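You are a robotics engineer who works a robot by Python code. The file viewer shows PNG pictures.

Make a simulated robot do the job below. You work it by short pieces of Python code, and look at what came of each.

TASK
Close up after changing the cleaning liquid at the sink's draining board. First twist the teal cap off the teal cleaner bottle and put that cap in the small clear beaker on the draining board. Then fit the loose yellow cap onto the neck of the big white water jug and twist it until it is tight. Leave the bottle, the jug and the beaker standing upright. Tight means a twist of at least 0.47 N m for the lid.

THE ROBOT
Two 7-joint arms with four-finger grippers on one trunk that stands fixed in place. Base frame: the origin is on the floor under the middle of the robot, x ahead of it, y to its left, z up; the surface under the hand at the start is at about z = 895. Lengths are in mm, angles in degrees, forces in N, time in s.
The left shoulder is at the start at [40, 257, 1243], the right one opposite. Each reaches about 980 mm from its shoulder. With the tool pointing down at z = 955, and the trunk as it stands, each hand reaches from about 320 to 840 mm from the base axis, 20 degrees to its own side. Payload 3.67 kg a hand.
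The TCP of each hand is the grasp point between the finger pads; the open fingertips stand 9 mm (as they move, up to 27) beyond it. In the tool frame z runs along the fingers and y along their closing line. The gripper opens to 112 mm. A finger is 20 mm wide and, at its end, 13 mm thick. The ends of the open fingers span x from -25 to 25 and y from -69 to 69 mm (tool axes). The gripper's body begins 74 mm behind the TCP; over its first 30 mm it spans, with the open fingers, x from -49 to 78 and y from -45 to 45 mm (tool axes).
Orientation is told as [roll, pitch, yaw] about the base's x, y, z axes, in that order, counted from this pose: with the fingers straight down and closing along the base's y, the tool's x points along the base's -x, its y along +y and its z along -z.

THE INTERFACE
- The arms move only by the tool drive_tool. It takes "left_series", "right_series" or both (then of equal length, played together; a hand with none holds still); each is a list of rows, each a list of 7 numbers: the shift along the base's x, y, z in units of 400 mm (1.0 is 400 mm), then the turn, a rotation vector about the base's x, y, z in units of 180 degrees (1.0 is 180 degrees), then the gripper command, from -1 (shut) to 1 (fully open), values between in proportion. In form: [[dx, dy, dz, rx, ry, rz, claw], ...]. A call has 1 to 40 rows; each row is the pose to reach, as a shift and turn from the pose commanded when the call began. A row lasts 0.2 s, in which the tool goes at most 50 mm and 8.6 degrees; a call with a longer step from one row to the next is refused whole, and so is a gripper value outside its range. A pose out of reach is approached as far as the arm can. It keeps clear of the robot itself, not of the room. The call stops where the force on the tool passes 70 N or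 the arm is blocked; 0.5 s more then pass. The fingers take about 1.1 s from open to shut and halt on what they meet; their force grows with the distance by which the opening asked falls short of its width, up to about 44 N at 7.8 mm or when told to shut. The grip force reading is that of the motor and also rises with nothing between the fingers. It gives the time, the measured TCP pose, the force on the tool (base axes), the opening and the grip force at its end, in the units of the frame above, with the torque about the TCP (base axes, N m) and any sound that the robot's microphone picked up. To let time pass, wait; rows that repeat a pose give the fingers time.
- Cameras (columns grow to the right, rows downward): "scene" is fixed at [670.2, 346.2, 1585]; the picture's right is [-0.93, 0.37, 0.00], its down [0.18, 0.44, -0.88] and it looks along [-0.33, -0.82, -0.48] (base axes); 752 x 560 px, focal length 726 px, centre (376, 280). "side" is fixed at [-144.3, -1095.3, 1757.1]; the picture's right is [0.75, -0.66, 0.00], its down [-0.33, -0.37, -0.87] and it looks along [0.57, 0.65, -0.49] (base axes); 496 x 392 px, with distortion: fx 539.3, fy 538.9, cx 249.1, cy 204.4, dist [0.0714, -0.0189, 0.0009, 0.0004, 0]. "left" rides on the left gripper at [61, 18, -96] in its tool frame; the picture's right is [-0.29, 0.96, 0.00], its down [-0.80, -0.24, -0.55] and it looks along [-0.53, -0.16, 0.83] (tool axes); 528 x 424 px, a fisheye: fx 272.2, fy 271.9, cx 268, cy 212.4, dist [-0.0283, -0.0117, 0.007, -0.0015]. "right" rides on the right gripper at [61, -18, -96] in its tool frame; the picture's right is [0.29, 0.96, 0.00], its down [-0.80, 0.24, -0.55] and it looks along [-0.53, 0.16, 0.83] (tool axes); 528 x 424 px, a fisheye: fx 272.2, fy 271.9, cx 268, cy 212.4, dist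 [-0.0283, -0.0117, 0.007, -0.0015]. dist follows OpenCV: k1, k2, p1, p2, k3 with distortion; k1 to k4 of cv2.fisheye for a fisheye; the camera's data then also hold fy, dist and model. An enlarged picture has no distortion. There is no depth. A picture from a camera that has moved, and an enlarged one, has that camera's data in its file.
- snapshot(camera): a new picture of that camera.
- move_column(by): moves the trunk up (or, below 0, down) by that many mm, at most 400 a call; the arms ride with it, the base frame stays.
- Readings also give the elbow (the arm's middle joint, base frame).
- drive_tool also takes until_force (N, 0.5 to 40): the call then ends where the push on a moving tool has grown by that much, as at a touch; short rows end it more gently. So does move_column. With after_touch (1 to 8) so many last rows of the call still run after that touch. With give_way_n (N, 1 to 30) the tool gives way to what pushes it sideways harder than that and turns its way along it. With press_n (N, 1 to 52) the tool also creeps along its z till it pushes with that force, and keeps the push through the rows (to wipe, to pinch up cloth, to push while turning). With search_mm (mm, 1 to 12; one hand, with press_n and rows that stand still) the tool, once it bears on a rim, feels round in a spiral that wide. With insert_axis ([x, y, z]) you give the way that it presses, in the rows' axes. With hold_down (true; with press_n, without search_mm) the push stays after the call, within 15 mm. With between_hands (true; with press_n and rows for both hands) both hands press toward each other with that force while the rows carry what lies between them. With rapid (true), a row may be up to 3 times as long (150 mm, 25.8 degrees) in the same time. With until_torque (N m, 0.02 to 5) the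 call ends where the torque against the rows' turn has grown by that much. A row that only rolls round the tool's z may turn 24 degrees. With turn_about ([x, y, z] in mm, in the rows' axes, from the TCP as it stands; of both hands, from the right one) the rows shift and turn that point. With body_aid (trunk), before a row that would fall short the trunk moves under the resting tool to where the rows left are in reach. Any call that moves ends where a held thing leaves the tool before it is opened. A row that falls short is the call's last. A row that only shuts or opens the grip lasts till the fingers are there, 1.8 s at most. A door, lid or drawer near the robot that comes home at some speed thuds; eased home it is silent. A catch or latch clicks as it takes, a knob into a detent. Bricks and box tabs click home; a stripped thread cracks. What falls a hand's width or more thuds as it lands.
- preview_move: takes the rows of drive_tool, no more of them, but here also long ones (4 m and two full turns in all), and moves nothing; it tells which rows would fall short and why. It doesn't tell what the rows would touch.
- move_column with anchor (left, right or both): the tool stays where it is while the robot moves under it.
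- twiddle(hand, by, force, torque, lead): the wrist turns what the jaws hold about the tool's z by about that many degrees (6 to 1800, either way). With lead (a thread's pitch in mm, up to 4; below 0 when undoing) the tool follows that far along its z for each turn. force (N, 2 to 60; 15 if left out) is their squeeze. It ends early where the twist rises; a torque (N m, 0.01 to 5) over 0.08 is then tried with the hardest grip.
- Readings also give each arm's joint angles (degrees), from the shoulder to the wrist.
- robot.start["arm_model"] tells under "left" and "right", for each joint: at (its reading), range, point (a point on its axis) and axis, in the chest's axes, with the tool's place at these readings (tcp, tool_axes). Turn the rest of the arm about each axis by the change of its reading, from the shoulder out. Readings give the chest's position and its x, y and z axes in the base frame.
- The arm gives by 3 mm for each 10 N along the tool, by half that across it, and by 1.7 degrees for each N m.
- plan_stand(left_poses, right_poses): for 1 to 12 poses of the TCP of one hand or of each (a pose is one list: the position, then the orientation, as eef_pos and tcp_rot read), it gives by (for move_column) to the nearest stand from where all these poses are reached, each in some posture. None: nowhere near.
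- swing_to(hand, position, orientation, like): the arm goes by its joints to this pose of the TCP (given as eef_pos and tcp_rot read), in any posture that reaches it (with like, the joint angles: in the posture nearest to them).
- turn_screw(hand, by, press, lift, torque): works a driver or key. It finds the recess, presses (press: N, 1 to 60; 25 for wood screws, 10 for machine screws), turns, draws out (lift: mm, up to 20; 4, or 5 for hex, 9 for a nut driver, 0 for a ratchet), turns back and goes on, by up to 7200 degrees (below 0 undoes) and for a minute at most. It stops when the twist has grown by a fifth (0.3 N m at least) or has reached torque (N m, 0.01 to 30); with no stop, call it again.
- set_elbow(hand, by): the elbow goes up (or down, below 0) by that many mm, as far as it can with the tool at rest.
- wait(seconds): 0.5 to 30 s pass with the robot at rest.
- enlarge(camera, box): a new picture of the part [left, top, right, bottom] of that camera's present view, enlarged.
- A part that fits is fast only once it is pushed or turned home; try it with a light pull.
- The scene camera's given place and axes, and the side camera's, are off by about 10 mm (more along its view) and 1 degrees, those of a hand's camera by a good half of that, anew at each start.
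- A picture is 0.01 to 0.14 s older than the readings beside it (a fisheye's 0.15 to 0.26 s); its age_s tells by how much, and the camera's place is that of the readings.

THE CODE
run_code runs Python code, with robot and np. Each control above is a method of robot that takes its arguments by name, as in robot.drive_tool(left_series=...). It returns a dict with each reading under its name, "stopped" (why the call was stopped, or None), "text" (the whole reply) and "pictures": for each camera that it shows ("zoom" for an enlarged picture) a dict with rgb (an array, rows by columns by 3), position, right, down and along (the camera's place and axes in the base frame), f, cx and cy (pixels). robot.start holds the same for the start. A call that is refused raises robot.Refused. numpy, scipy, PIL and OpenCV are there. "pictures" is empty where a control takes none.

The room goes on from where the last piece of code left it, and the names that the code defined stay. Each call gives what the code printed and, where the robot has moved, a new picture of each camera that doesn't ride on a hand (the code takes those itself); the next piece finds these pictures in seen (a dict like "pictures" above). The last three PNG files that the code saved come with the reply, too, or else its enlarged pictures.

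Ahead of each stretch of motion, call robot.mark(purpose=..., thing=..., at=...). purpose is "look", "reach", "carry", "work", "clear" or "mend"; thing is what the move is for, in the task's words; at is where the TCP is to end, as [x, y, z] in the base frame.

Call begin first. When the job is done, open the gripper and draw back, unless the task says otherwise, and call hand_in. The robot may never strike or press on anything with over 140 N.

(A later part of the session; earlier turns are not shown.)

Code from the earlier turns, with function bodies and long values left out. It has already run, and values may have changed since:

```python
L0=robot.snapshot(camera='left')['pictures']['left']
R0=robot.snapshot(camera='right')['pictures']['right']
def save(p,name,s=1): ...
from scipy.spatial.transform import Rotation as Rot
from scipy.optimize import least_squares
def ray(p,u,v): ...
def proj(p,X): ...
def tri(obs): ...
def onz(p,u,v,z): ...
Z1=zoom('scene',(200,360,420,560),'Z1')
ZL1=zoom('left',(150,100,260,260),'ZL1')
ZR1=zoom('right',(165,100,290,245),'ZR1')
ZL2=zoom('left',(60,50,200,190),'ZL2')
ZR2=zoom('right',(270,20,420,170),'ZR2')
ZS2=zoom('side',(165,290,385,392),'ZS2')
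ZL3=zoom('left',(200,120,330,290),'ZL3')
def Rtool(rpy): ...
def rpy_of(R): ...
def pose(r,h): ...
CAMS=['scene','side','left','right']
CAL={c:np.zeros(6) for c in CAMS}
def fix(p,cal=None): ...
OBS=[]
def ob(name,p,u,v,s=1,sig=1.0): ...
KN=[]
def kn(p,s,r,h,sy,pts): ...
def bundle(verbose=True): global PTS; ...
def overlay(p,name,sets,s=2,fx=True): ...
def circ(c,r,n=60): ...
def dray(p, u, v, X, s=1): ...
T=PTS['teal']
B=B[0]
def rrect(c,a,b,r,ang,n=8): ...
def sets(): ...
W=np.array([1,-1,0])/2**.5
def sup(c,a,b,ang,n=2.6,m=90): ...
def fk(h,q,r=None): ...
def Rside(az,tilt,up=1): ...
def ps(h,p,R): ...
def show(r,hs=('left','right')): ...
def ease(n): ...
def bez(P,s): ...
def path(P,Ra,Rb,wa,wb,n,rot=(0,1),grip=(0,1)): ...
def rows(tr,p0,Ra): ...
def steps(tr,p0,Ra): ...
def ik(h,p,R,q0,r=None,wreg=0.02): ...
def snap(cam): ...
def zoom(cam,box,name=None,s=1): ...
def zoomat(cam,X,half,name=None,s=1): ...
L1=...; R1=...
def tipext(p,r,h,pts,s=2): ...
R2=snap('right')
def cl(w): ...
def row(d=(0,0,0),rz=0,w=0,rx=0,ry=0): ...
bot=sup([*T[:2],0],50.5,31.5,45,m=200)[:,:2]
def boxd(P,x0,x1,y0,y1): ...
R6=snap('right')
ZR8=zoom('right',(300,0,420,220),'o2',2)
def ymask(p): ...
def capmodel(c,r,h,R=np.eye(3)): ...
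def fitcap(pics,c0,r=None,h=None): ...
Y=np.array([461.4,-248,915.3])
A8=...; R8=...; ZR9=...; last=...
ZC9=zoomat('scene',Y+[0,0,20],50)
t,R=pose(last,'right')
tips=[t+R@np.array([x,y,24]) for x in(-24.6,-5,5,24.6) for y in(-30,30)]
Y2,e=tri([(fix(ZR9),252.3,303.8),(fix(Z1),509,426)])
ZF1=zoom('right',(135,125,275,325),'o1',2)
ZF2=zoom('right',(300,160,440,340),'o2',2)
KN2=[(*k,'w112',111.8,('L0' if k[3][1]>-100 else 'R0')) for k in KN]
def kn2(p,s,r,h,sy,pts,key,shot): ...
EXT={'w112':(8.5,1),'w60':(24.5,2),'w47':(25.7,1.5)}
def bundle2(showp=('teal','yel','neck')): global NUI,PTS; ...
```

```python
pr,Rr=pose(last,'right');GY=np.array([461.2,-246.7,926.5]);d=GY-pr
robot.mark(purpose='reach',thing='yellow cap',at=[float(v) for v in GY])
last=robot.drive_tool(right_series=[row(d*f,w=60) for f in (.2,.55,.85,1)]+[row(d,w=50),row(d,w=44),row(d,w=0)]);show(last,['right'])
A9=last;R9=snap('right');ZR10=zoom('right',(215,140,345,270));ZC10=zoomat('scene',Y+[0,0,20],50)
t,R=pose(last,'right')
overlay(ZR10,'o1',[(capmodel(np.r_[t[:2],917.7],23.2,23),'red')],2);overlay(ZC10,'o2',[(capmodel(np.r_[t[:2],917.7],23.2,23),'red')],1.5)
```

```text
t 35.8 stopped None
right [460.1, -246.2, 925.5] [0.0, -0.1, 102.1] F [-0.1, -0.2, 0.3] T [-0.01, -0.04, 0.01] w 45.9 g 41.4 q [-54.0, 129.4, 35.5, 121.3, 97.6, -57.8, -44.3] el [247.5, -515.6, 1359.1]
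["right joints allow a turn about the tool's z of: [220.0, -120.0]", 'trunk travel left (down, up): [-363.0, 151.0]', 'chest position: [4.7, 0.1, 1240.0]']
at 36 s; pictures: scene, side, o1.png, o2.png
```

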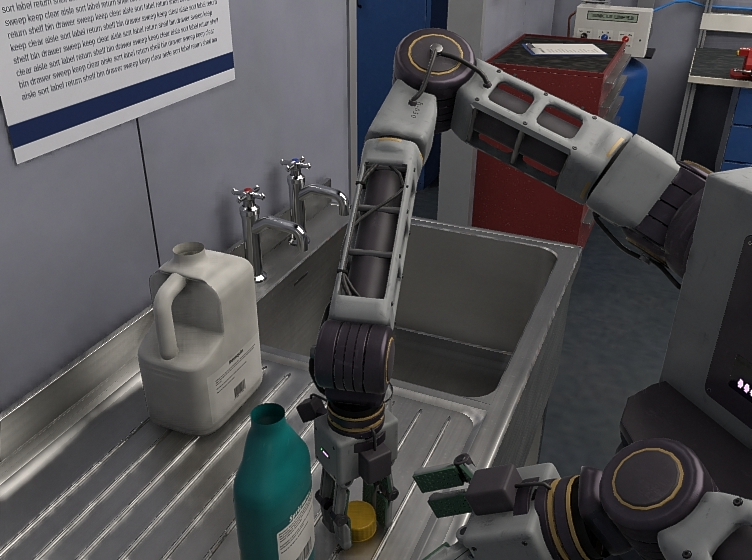

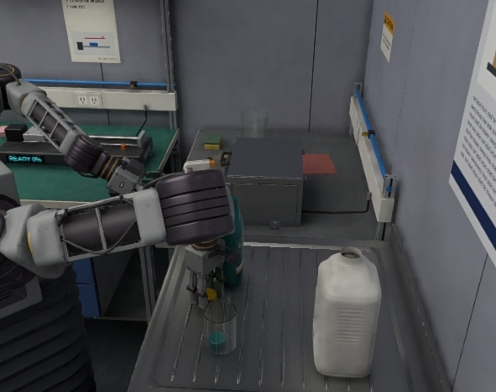

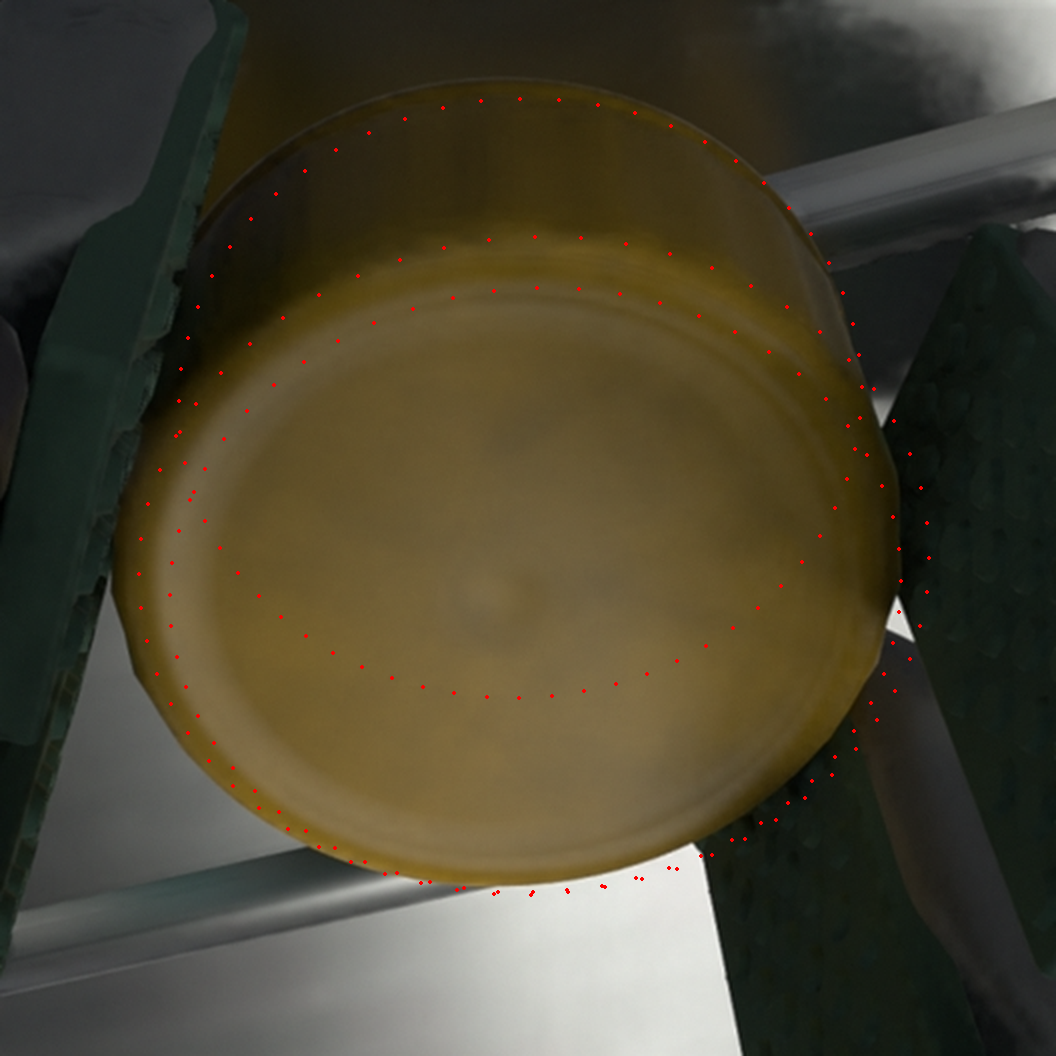

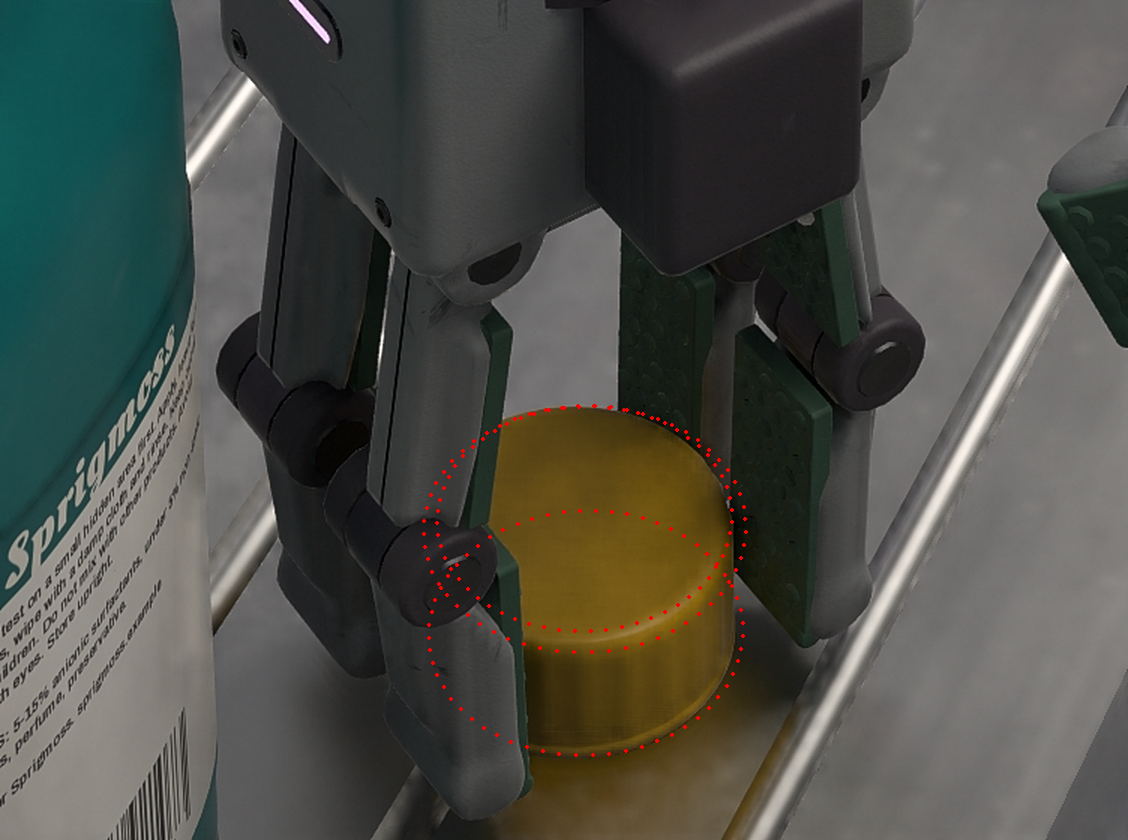

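```python
N=np.array([585.5,-562.4,1150.5])
pr,Rr=pose(last,'right');RN=Rtool([0,0,168]);PN=N+[0,0,62]
trR=path([pr,pr+[-8,-5,190],[450,-330,1270],N+[-25,45,150],PN],Rr,RN,0,0,19,rot=(.35,1))
print(steps(trR,pr,Rr))
ok=True
for p,R,w in trR:
    P=(bot-p[:2])@R[:2,:2];c=boxd(P,-49,78,-45,45);ok&=c>12
    print(p.round(),c,np.linalg.norm((p-B)[:2]).round(),(p@W).round())
pv=robot.preview_move(right_series=rows(trR+[(N+[0,0,15],RN,0)],pr,Rr));print(pv['text'])
if ok and pv['text'].startswith('every') and all(p[2]>1195 or p@W<690 for p,R,w in trR):
    robot.mark(purpose='carry',thing='yellow cap',at=[float(v) for v in N+[0,0,22]])
    last=robot.drive_tool(right_series=rows(trR,pr,Rr));show(last,['right']);print(PN)
    A10=last;R10=snap('right');ZR11=zoom('right',(205,95,355,245));ZC11=zoomat('scene',N+[0,0,25],47);ZS11=zoomat('side',N+[0,0,25],35)
    t,R=pose(last,'right')
    s=[(capmodel(t-[0,0,8],23.2,23),'red'),(circ(N,21.2),'cyan')]
    overlay(ZR11,'o1',s,2);overlay(ZC11,'o2',s,1.5);overlay(ZS11,'o3',s,2)
```

```text
(np.float64(46.8), np.float64(6.7))
[ 460. -247.  937.] 17.9 150.0 499.0
[ 459. -248.  955.] 18.8 148.0 500.0
[ 458. -250.  979.] 20.1 146.0 501.0
[ 457. -255. 1010.] 21.7 141.0 504.0
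[ 458. -263. 1047.] 23.4 134.0 509.0
[ 459. -276. 1086.] 24.6 124.0 519.0
[ 463. -294. 1127.] 25.5 111.0 535.0
[ 470. -319. 1166.] 31.0 98.0 558.0
[ 481. -350. 1200.] 46.1 91.0 587.0
[ 495. -384. 1226.] 69.8 100.0 621.0
[ 511. -420. 1245.] 99.8 122.0 658.0
[ 528. -455. 1254.] 131.8 152.0 695.0
[ 544. -486. 1256.] 162.2 182.0 728.0
[ 557. -512. 1252.] 188.6 208.0 756.0
[ 568. -531. 1244.] 209.8 229.0 778.0
[ 576. -545. 1234.] 225.9 244.0 793.0
[ 581. -554. 1225.] 237.4 254.0 803.0
[ 584. -560. 1218.] 245.3 260.0 809.0
[ 586. -562. 1212.] 250.3 263.0 812.0
every row is in reach
t 40.1 stopped None
right [586.3, -562.7, 1212.3] [-0.2, 0.3, 167.9] F [-1.2, 0.1, 0.2] T [0.03, -0.06, 0.0] w 45.9 g 41.9 q [-40.4, 119.7, 45.0, 71.0, 110.9, -96.9, -165.0] el [185.2, -549.0, 1375.9]
["right joints allow a turn about the tool's z of: [350.0, 0.0]", 'trunk travel left (down, up): [-363.0, 151.0]', 'chest position: [5.3, -2.8, 1240.6]']
[ 585.5 -562.4 1212.5]
at 40 s; pictures: scene, side, o1.png, o2.png, o3.png
```

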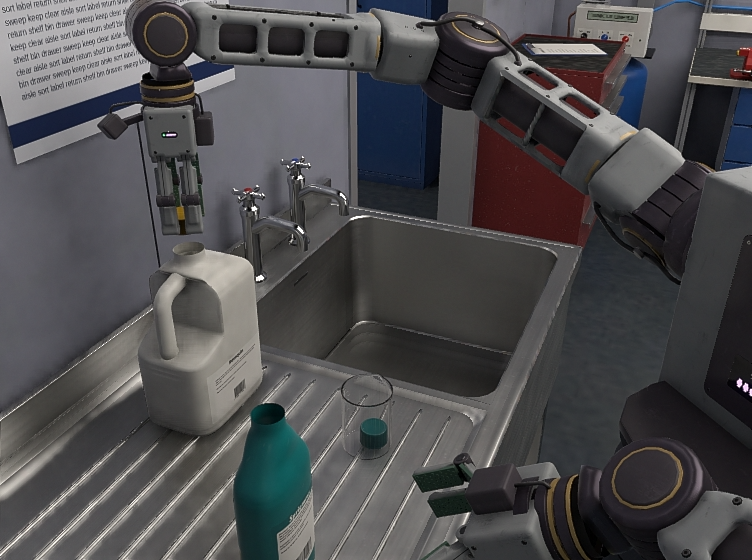

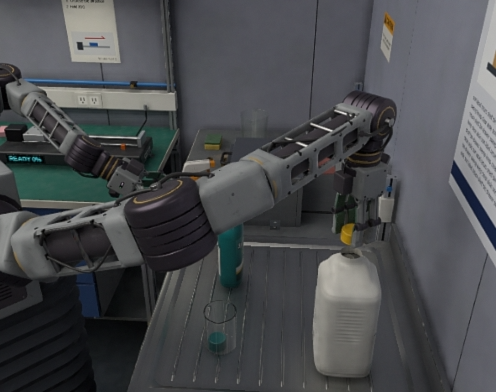

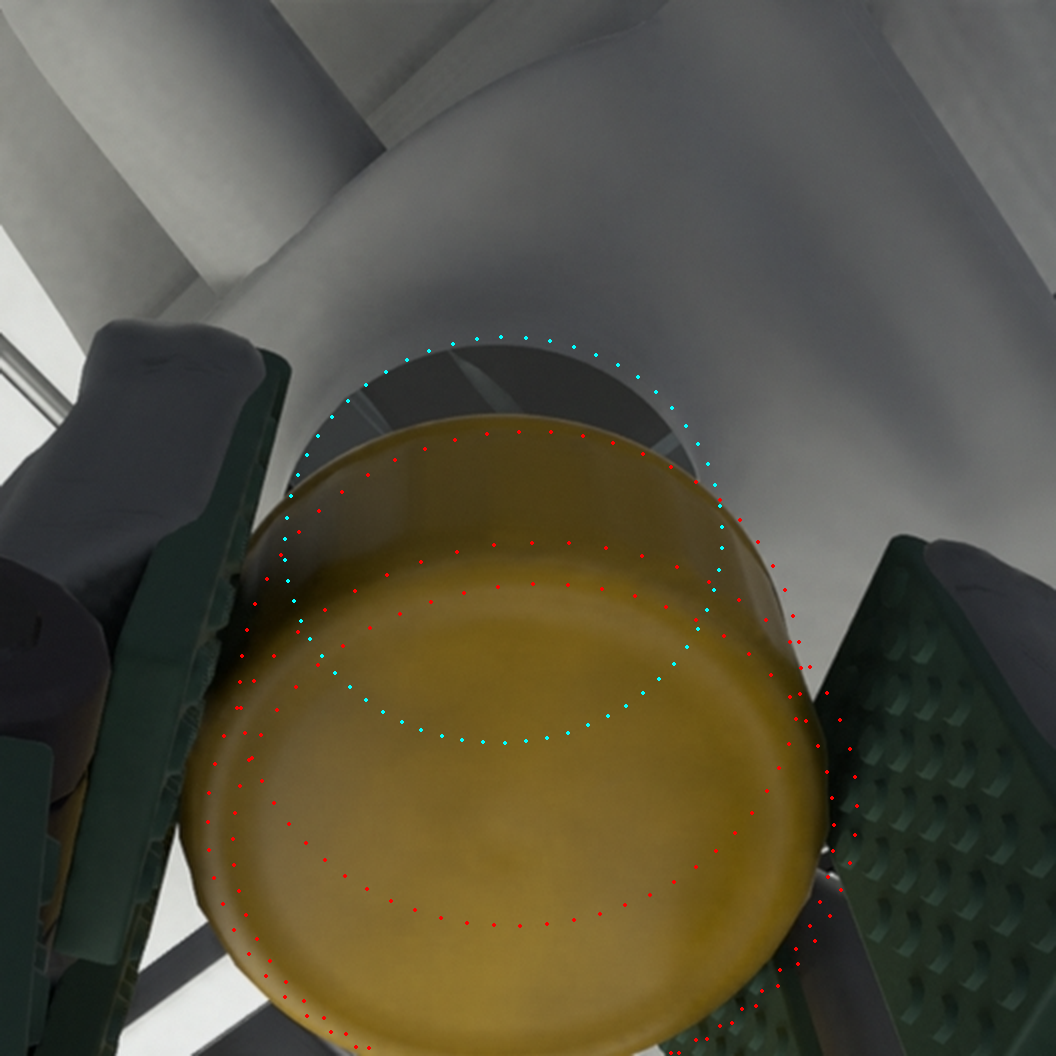

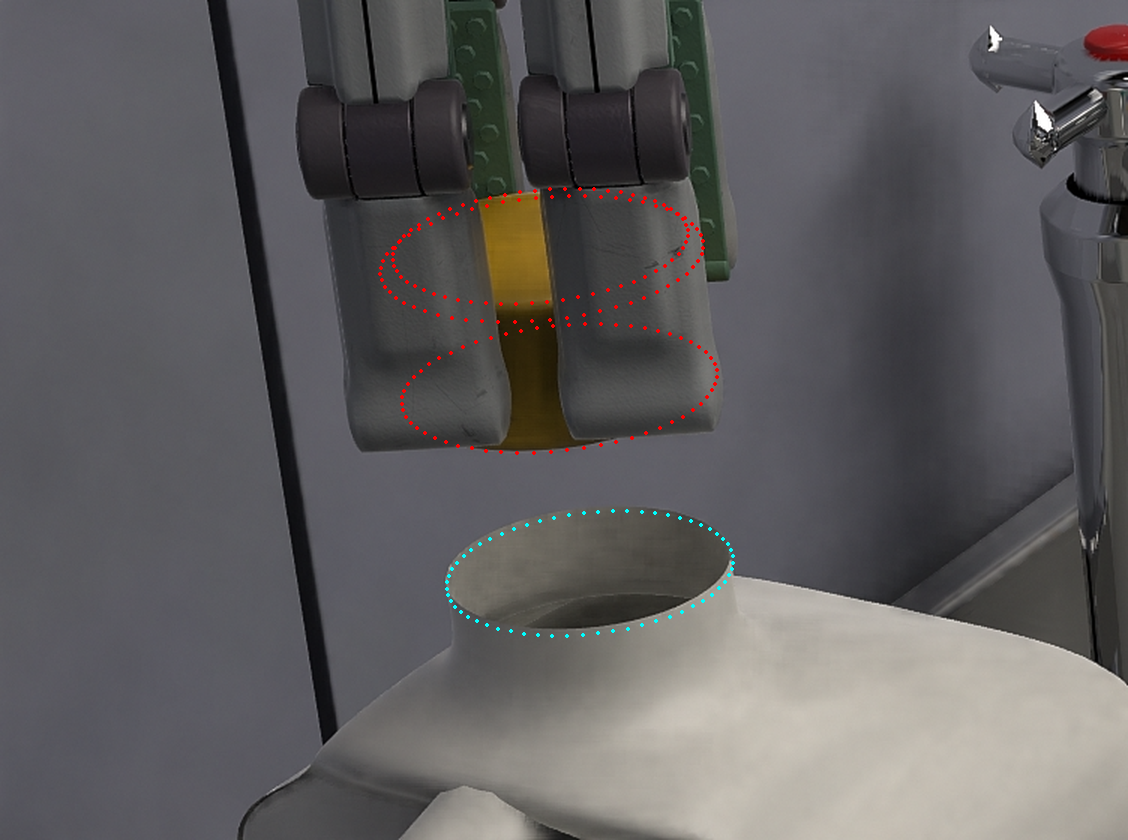

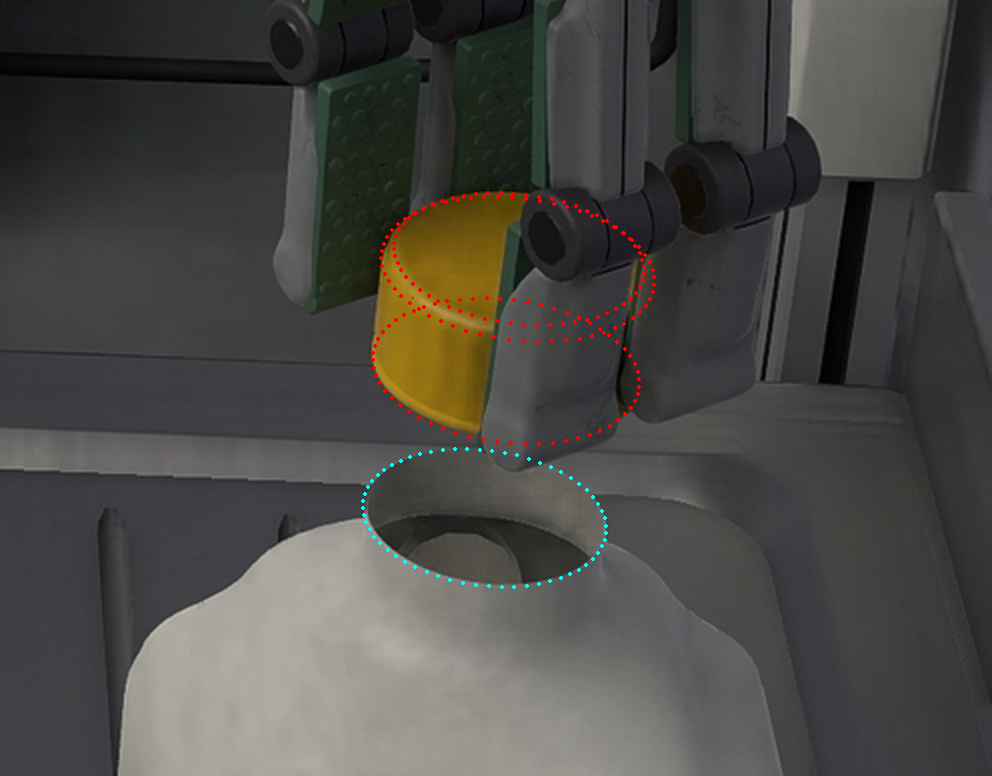

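```python
ZC12=zoomat('scene',T-[0,0,15],47)
overlay(ZC12,'o1',[(circ(T-[0,0,z],17),c) for z,c in ((2,'red'),(6,'yellow'),(10,'cyan'))],1.5)
for u,v in [(447,585),(453,640),(440,654),(400,682),(360,712),(320,752),(733,555),(735,576),(800,584)]: print(dray(ZC11,u,v,N,1.5))
for u,v in [(362,506),(366,519),(330,525),(290,543),(606,544),(640,565)]: print(dray(ZS11,u,v,N,2))
ZL4=zoomat('left',N+[0,0,10],45,'o2',2)
```

```text
(21.0, 1151.4)
(21.3, 1142.1)
(23.5, 1140.1)
(29.9, 1136.4)
(36.3, 1132.4)
(42.9, 1126.8)
(-21.2, 1150.9)
(-21.1, 1147.3)
(-30.6, 1144.9)
(21.3, 1149.7)
(20.4, 1147.0)
(26.5, 1145.0)
(33.2, 1140.3)
(-21.4, 1148.4)
(-27.7, 1145.2)
at 40 s; pictures: o1.png, o2.png
```

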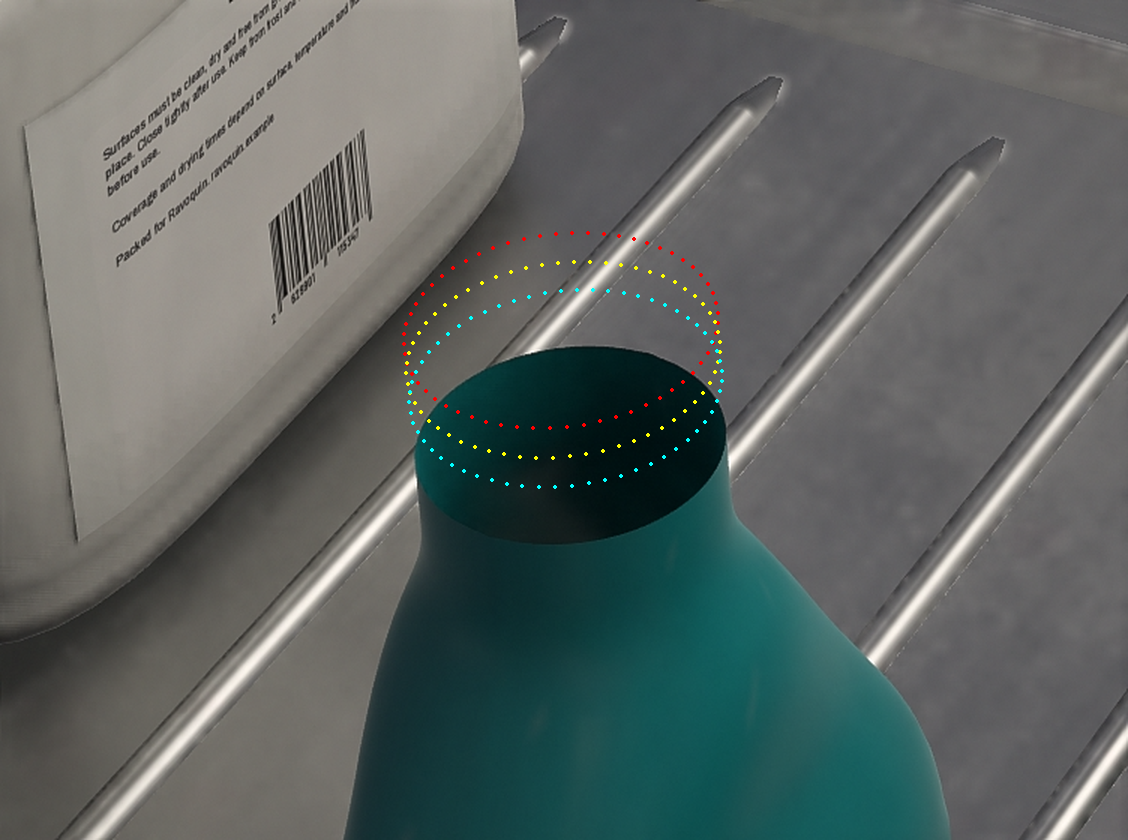

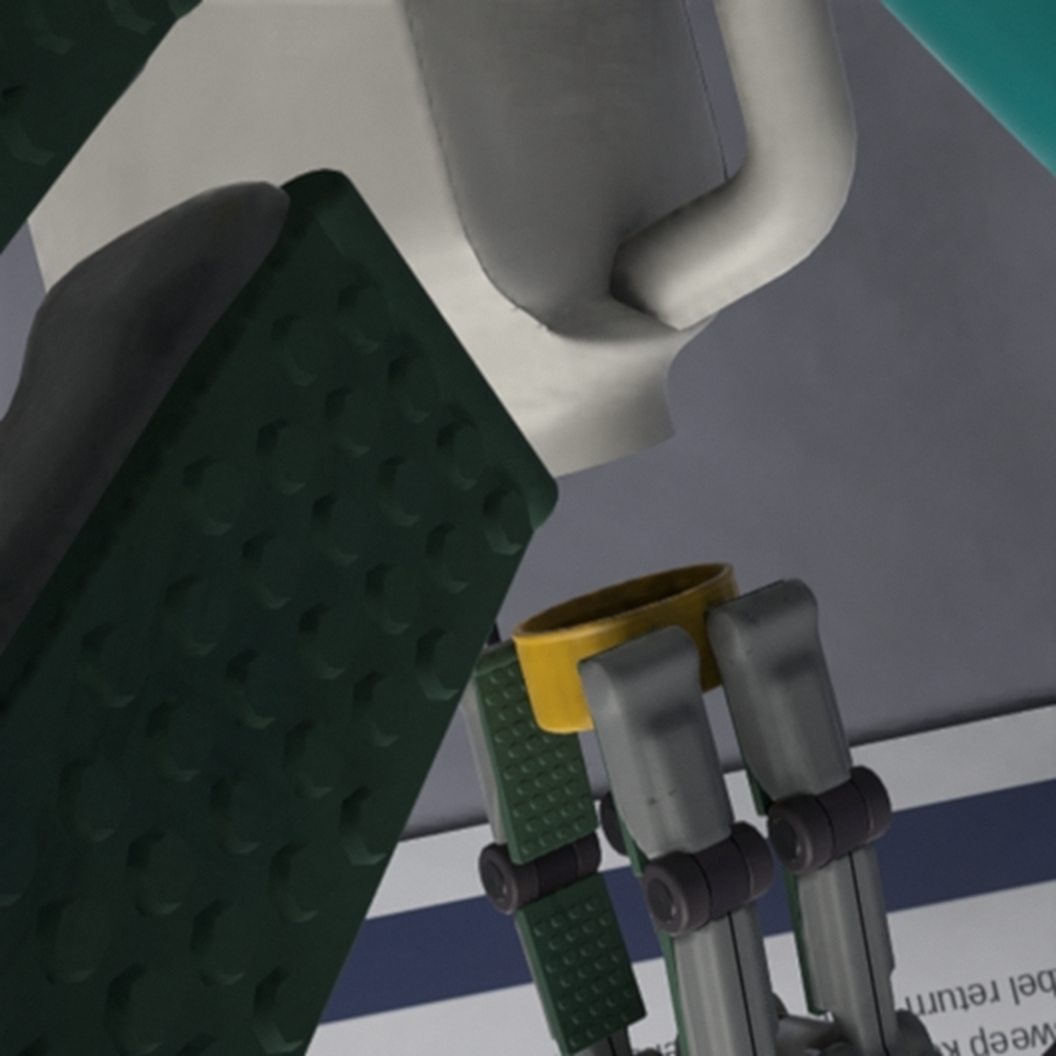

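```python
d=np.array([-1.7,-1.3,-26.])
robot.mark(purpose='carry',thing='yellow cap',at=[584.6,-564.,1179.])
last=robot.drive_tool(right_series=[row(d*f,w=0) for f in (.2,.55,.85,1)]);show(last,['right'])
A11=last;ZC13=zoomat('scene',N+[0,0,10],47);ZS13=zoomat('side',N+[0,0,10],33);ZL13=zoomat('left',N+[0,0,10],44);ZR13=zoom('right',(205,95,355,245))
t,R=pose(last,'right');CO=np.array([0.5,-2.0,8.])
s=[(capmodel(t+R@CO,23.2,23),'red'),(circ(N,21.2),'cyan')]
overlay(ZL13,'o1',s,2);overlay(ZC13,'o2',s,1.5);overlay(ZS13,'o3',s,2.5);print(t+R@CO)
```

```text
t 41.3 stopped None
right [583.8, -563.8, 1187.5] [-0.2, 0.3, 167.8] F [0.3, 0.1, -0.2] T [0.02, -0.02, -0.01] w 45.9 g 42.3 q [-41.1, 118.0, 44.1, 73.4, 110.0, -94.7, -164.2] el [180.9, -556.2, 1367.4]
["right joints allow a turn about the tool's z of: [350.0, 0.0]", 'trunk travel left (down, up): [-363.0, 151.0]', 'chest position: [5.4, -2.8, 1240.6]']
[ 584.75815529 -561.93239066 1179.50975759]
at 41 s; pictures: scene, side, o1.png, o2.png, o3.png
```

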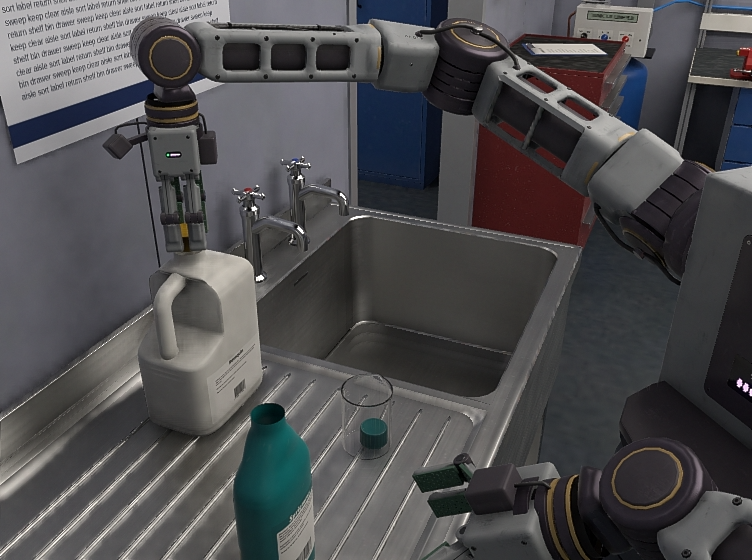

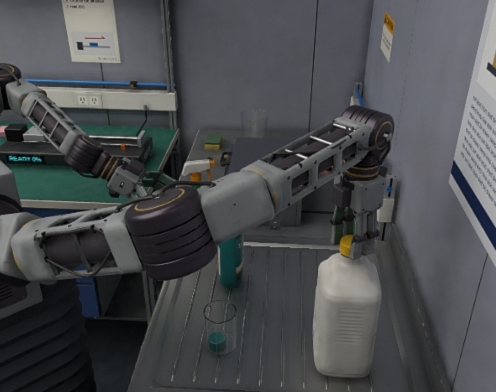

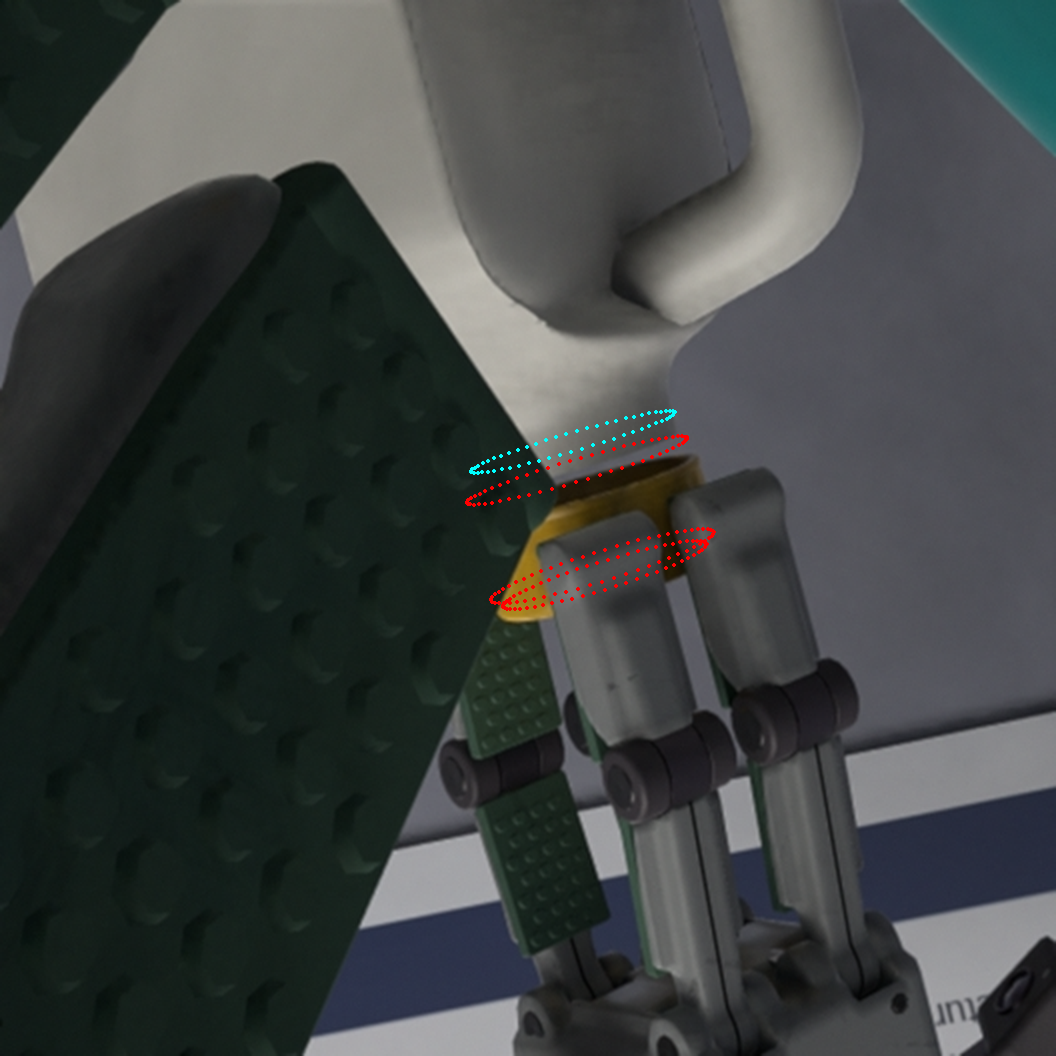

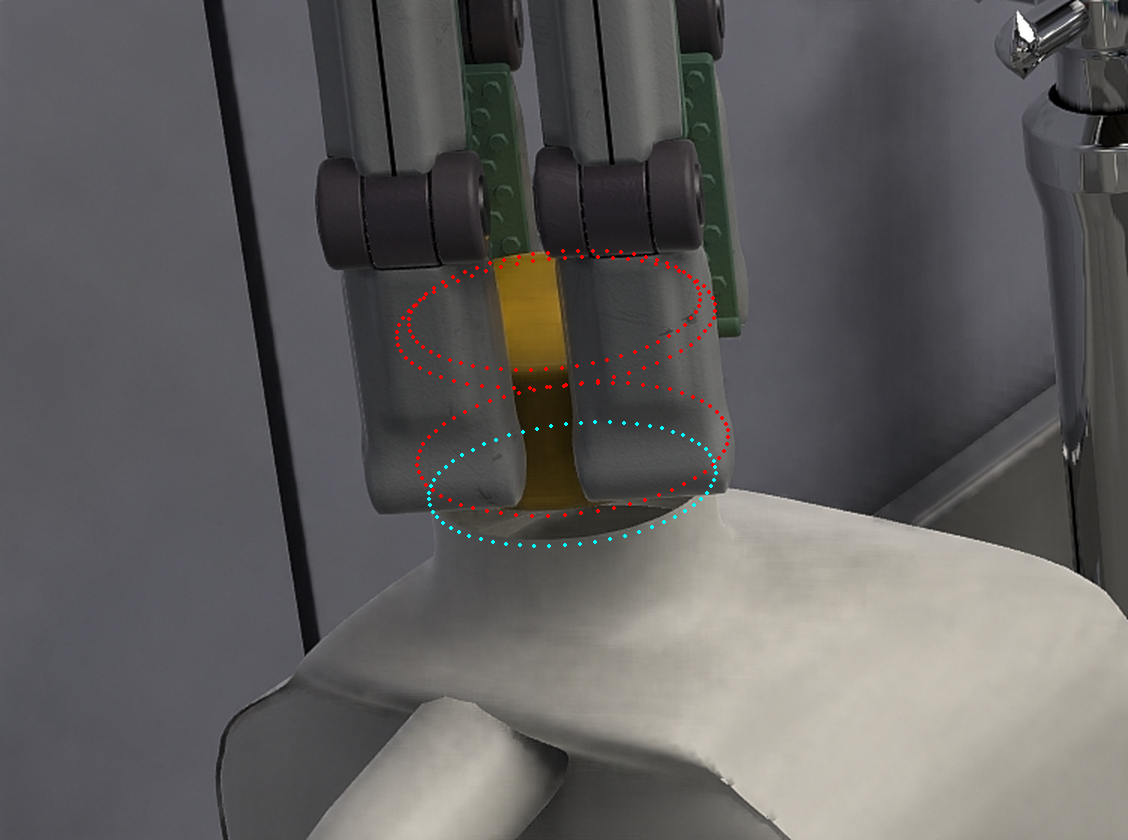

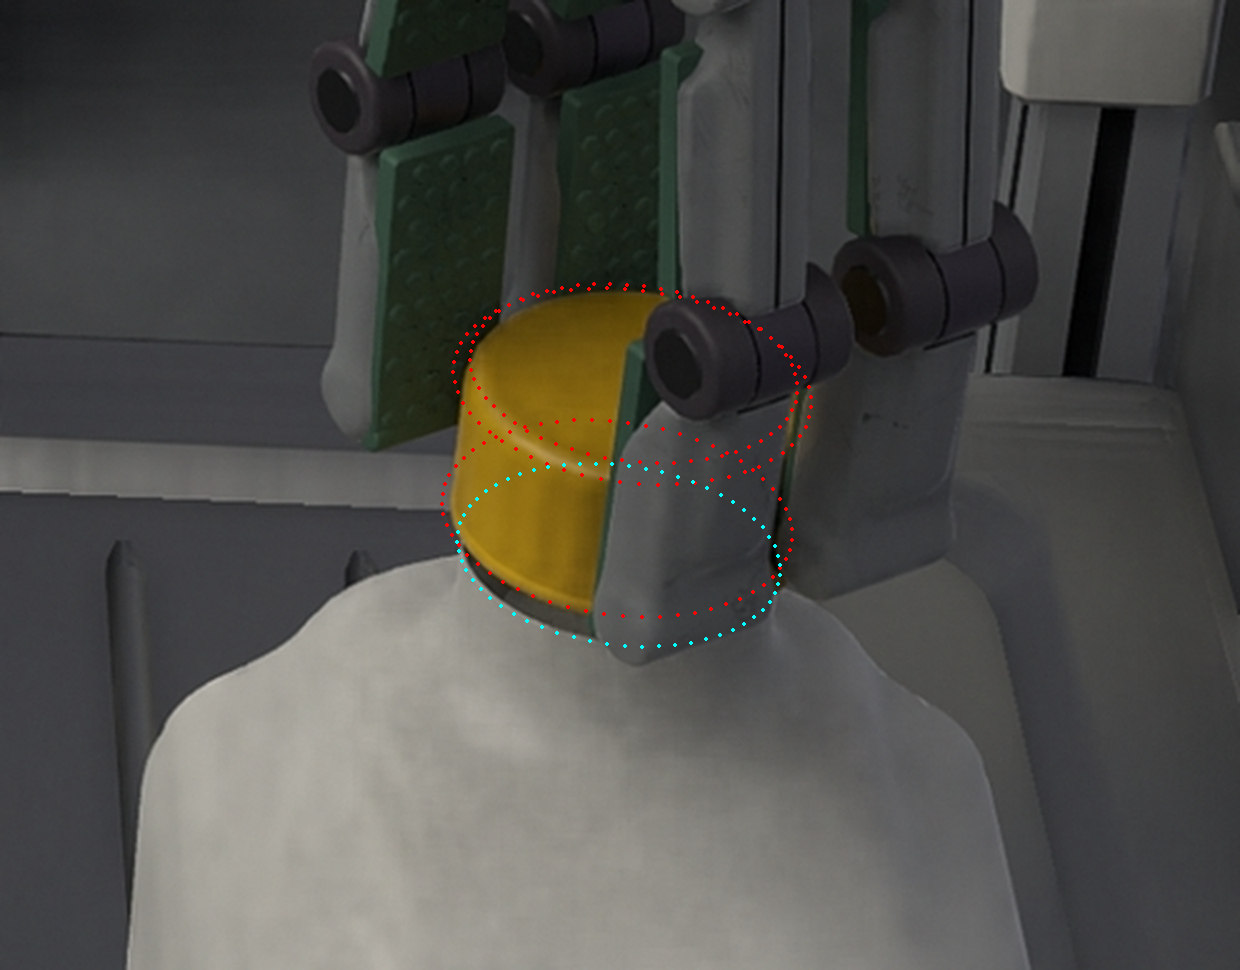

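```python
last=robot.drive_tool(right_series=[row([-.4,0,-z],w=0) for z in np.arange(1.5,19,1.5)],until_force=4);show(last,['right'])
def look3(tag=''):
    global ZCx,ZSx,ZLx
    ZCx=zoomat('scene',N+[0,0,10],47,'o2',1.3);ZSx=zoomat('side',N+[0,0,10],33,'o3',2);ZLx=zoomat('left',N+[0,0,10],44,'o1',1.6)
A12=last;look3()
```

```text
t 43.2 stopped stopped in row 7 (right hand): the force on the tool changed by as much as was asked; the commanded pose now lies on the row's line, as far along as the tool got
right [584.1, -562.6, 1179.0] [-0.2, 0.1, 167.9] F [2.0, 2.7, 0.4] T [0.08, 0.06, 0.01] w 45.9 g 41.8 q [-41.6, 117.6, 43.8, 74.0, 110.0, -94.0, -164.1] el [178.5, -559.8, 1365.2]
["right joints allow a turn about the tool's z of: [350.0, 0.0]", 'trunk travel left (down, up): [-363.0, 151.0]', 'chest position: [6.5, -1.6, 1240.4]', "stopped in row 7 (right hand): the force on the tool changed by as much as was asked; the commanded pose now lies on the row's line, as far along as the tool got"]
at 43 s; pictures: scene, side, o2.png, o3.png, o1.png
```

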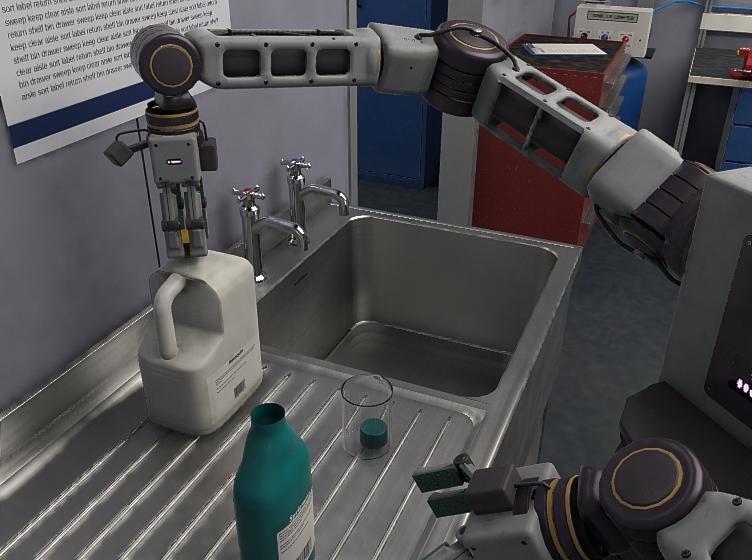

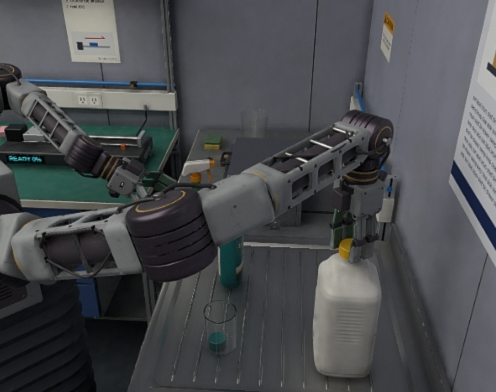

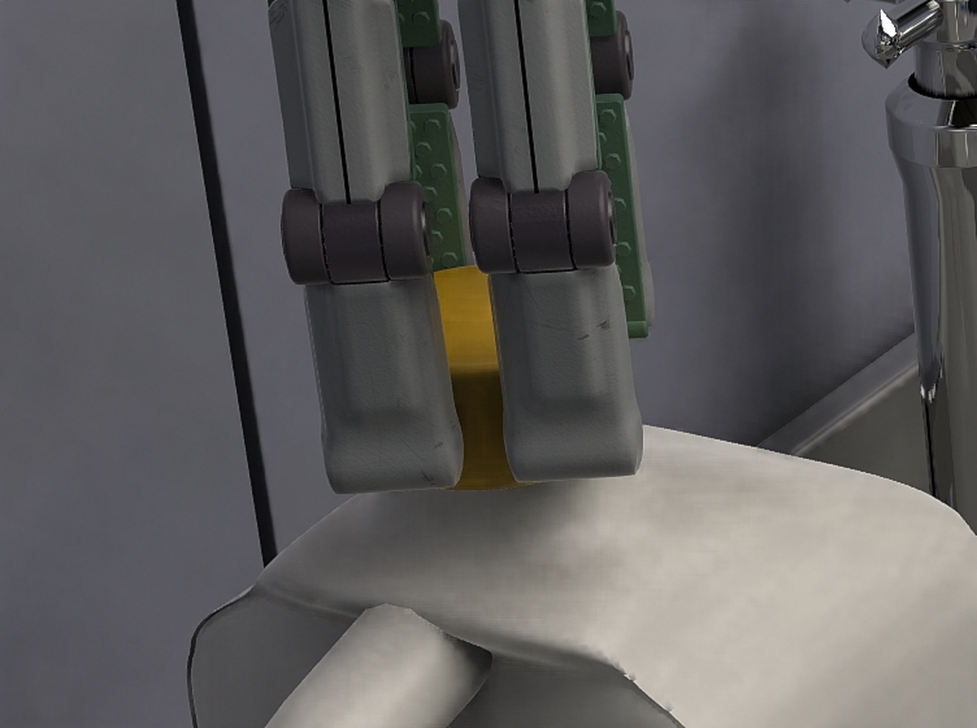

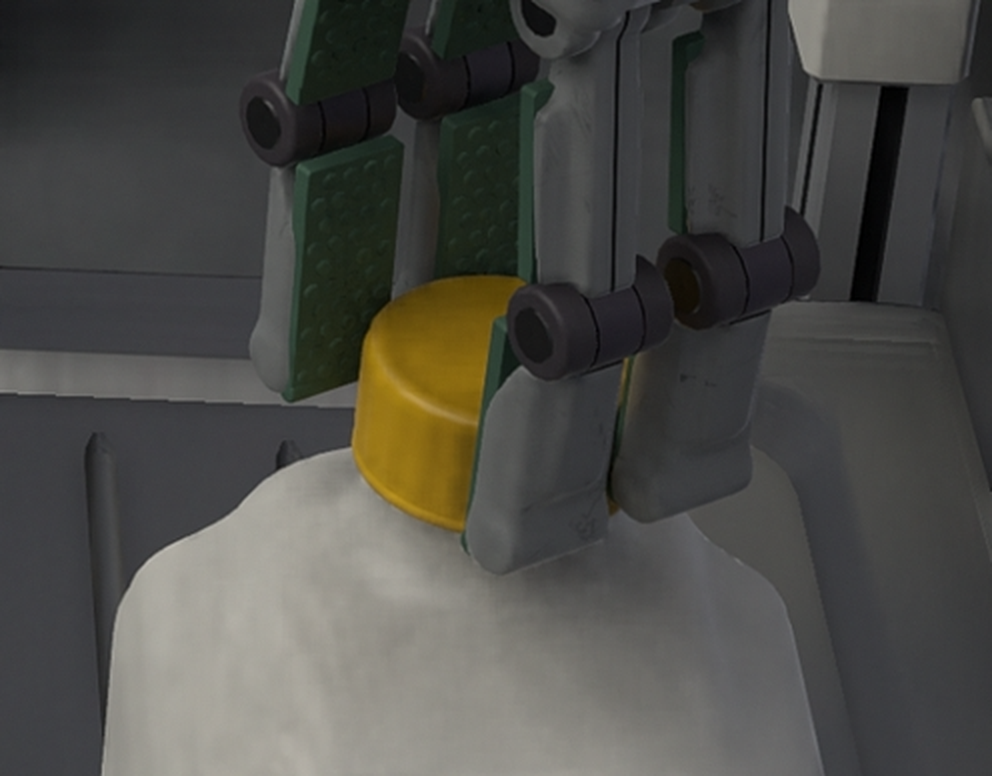

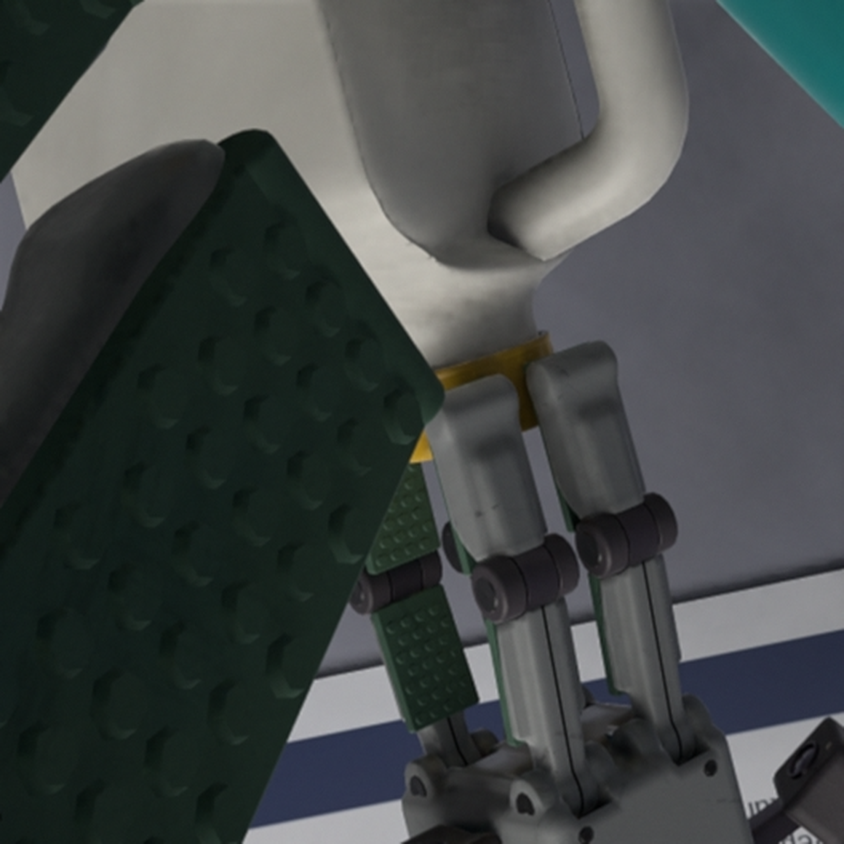

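```python
def jugsets(a=45,c=None):
    c=N if c is None else c
    return [(rrect([*c[:2],z],80,58,25,a),'cyan') for z in (900,1000)]
robot.mark(purpose='work',thing='yellow cap',at=[584.5,-562.4,1176.])
d=[.3,.4,0]
last=robot.drive_tool(right_series=[row(d,rz=-a,w=0) for a in (0,4,12,24,38,52,66,80,90)],press_n=10,until_torque=0.22);show(last,['right'])
A13=last;look3();overlay(zoom('scene',(100,225,320,445)),'o2',jugsets(),1.3)
```

```text
t 45.8 stopped None
right [586.1, -562.3, 1177.4] [-0.3, 0.0, 78.0] F [1.0, 1.7, 7.6] T [-0.04, -0.11, 0.04] w 45.9 g 42.3 q [-37.6, 120.3, 36.2, 73.9, 114.0, -91.0, -75.3] el [177.0, -552.4, 1374.9]
["right joints allow a turn about the tool's z of: [260.0, -90.0]", 'trunk travel left (down, up): [-363.0, 151.0]', 'chest position: [4.7, -0.9, 1241.1]']
at 46 s; pictures: scene, side, o3.png, o1.png, o2.png
```

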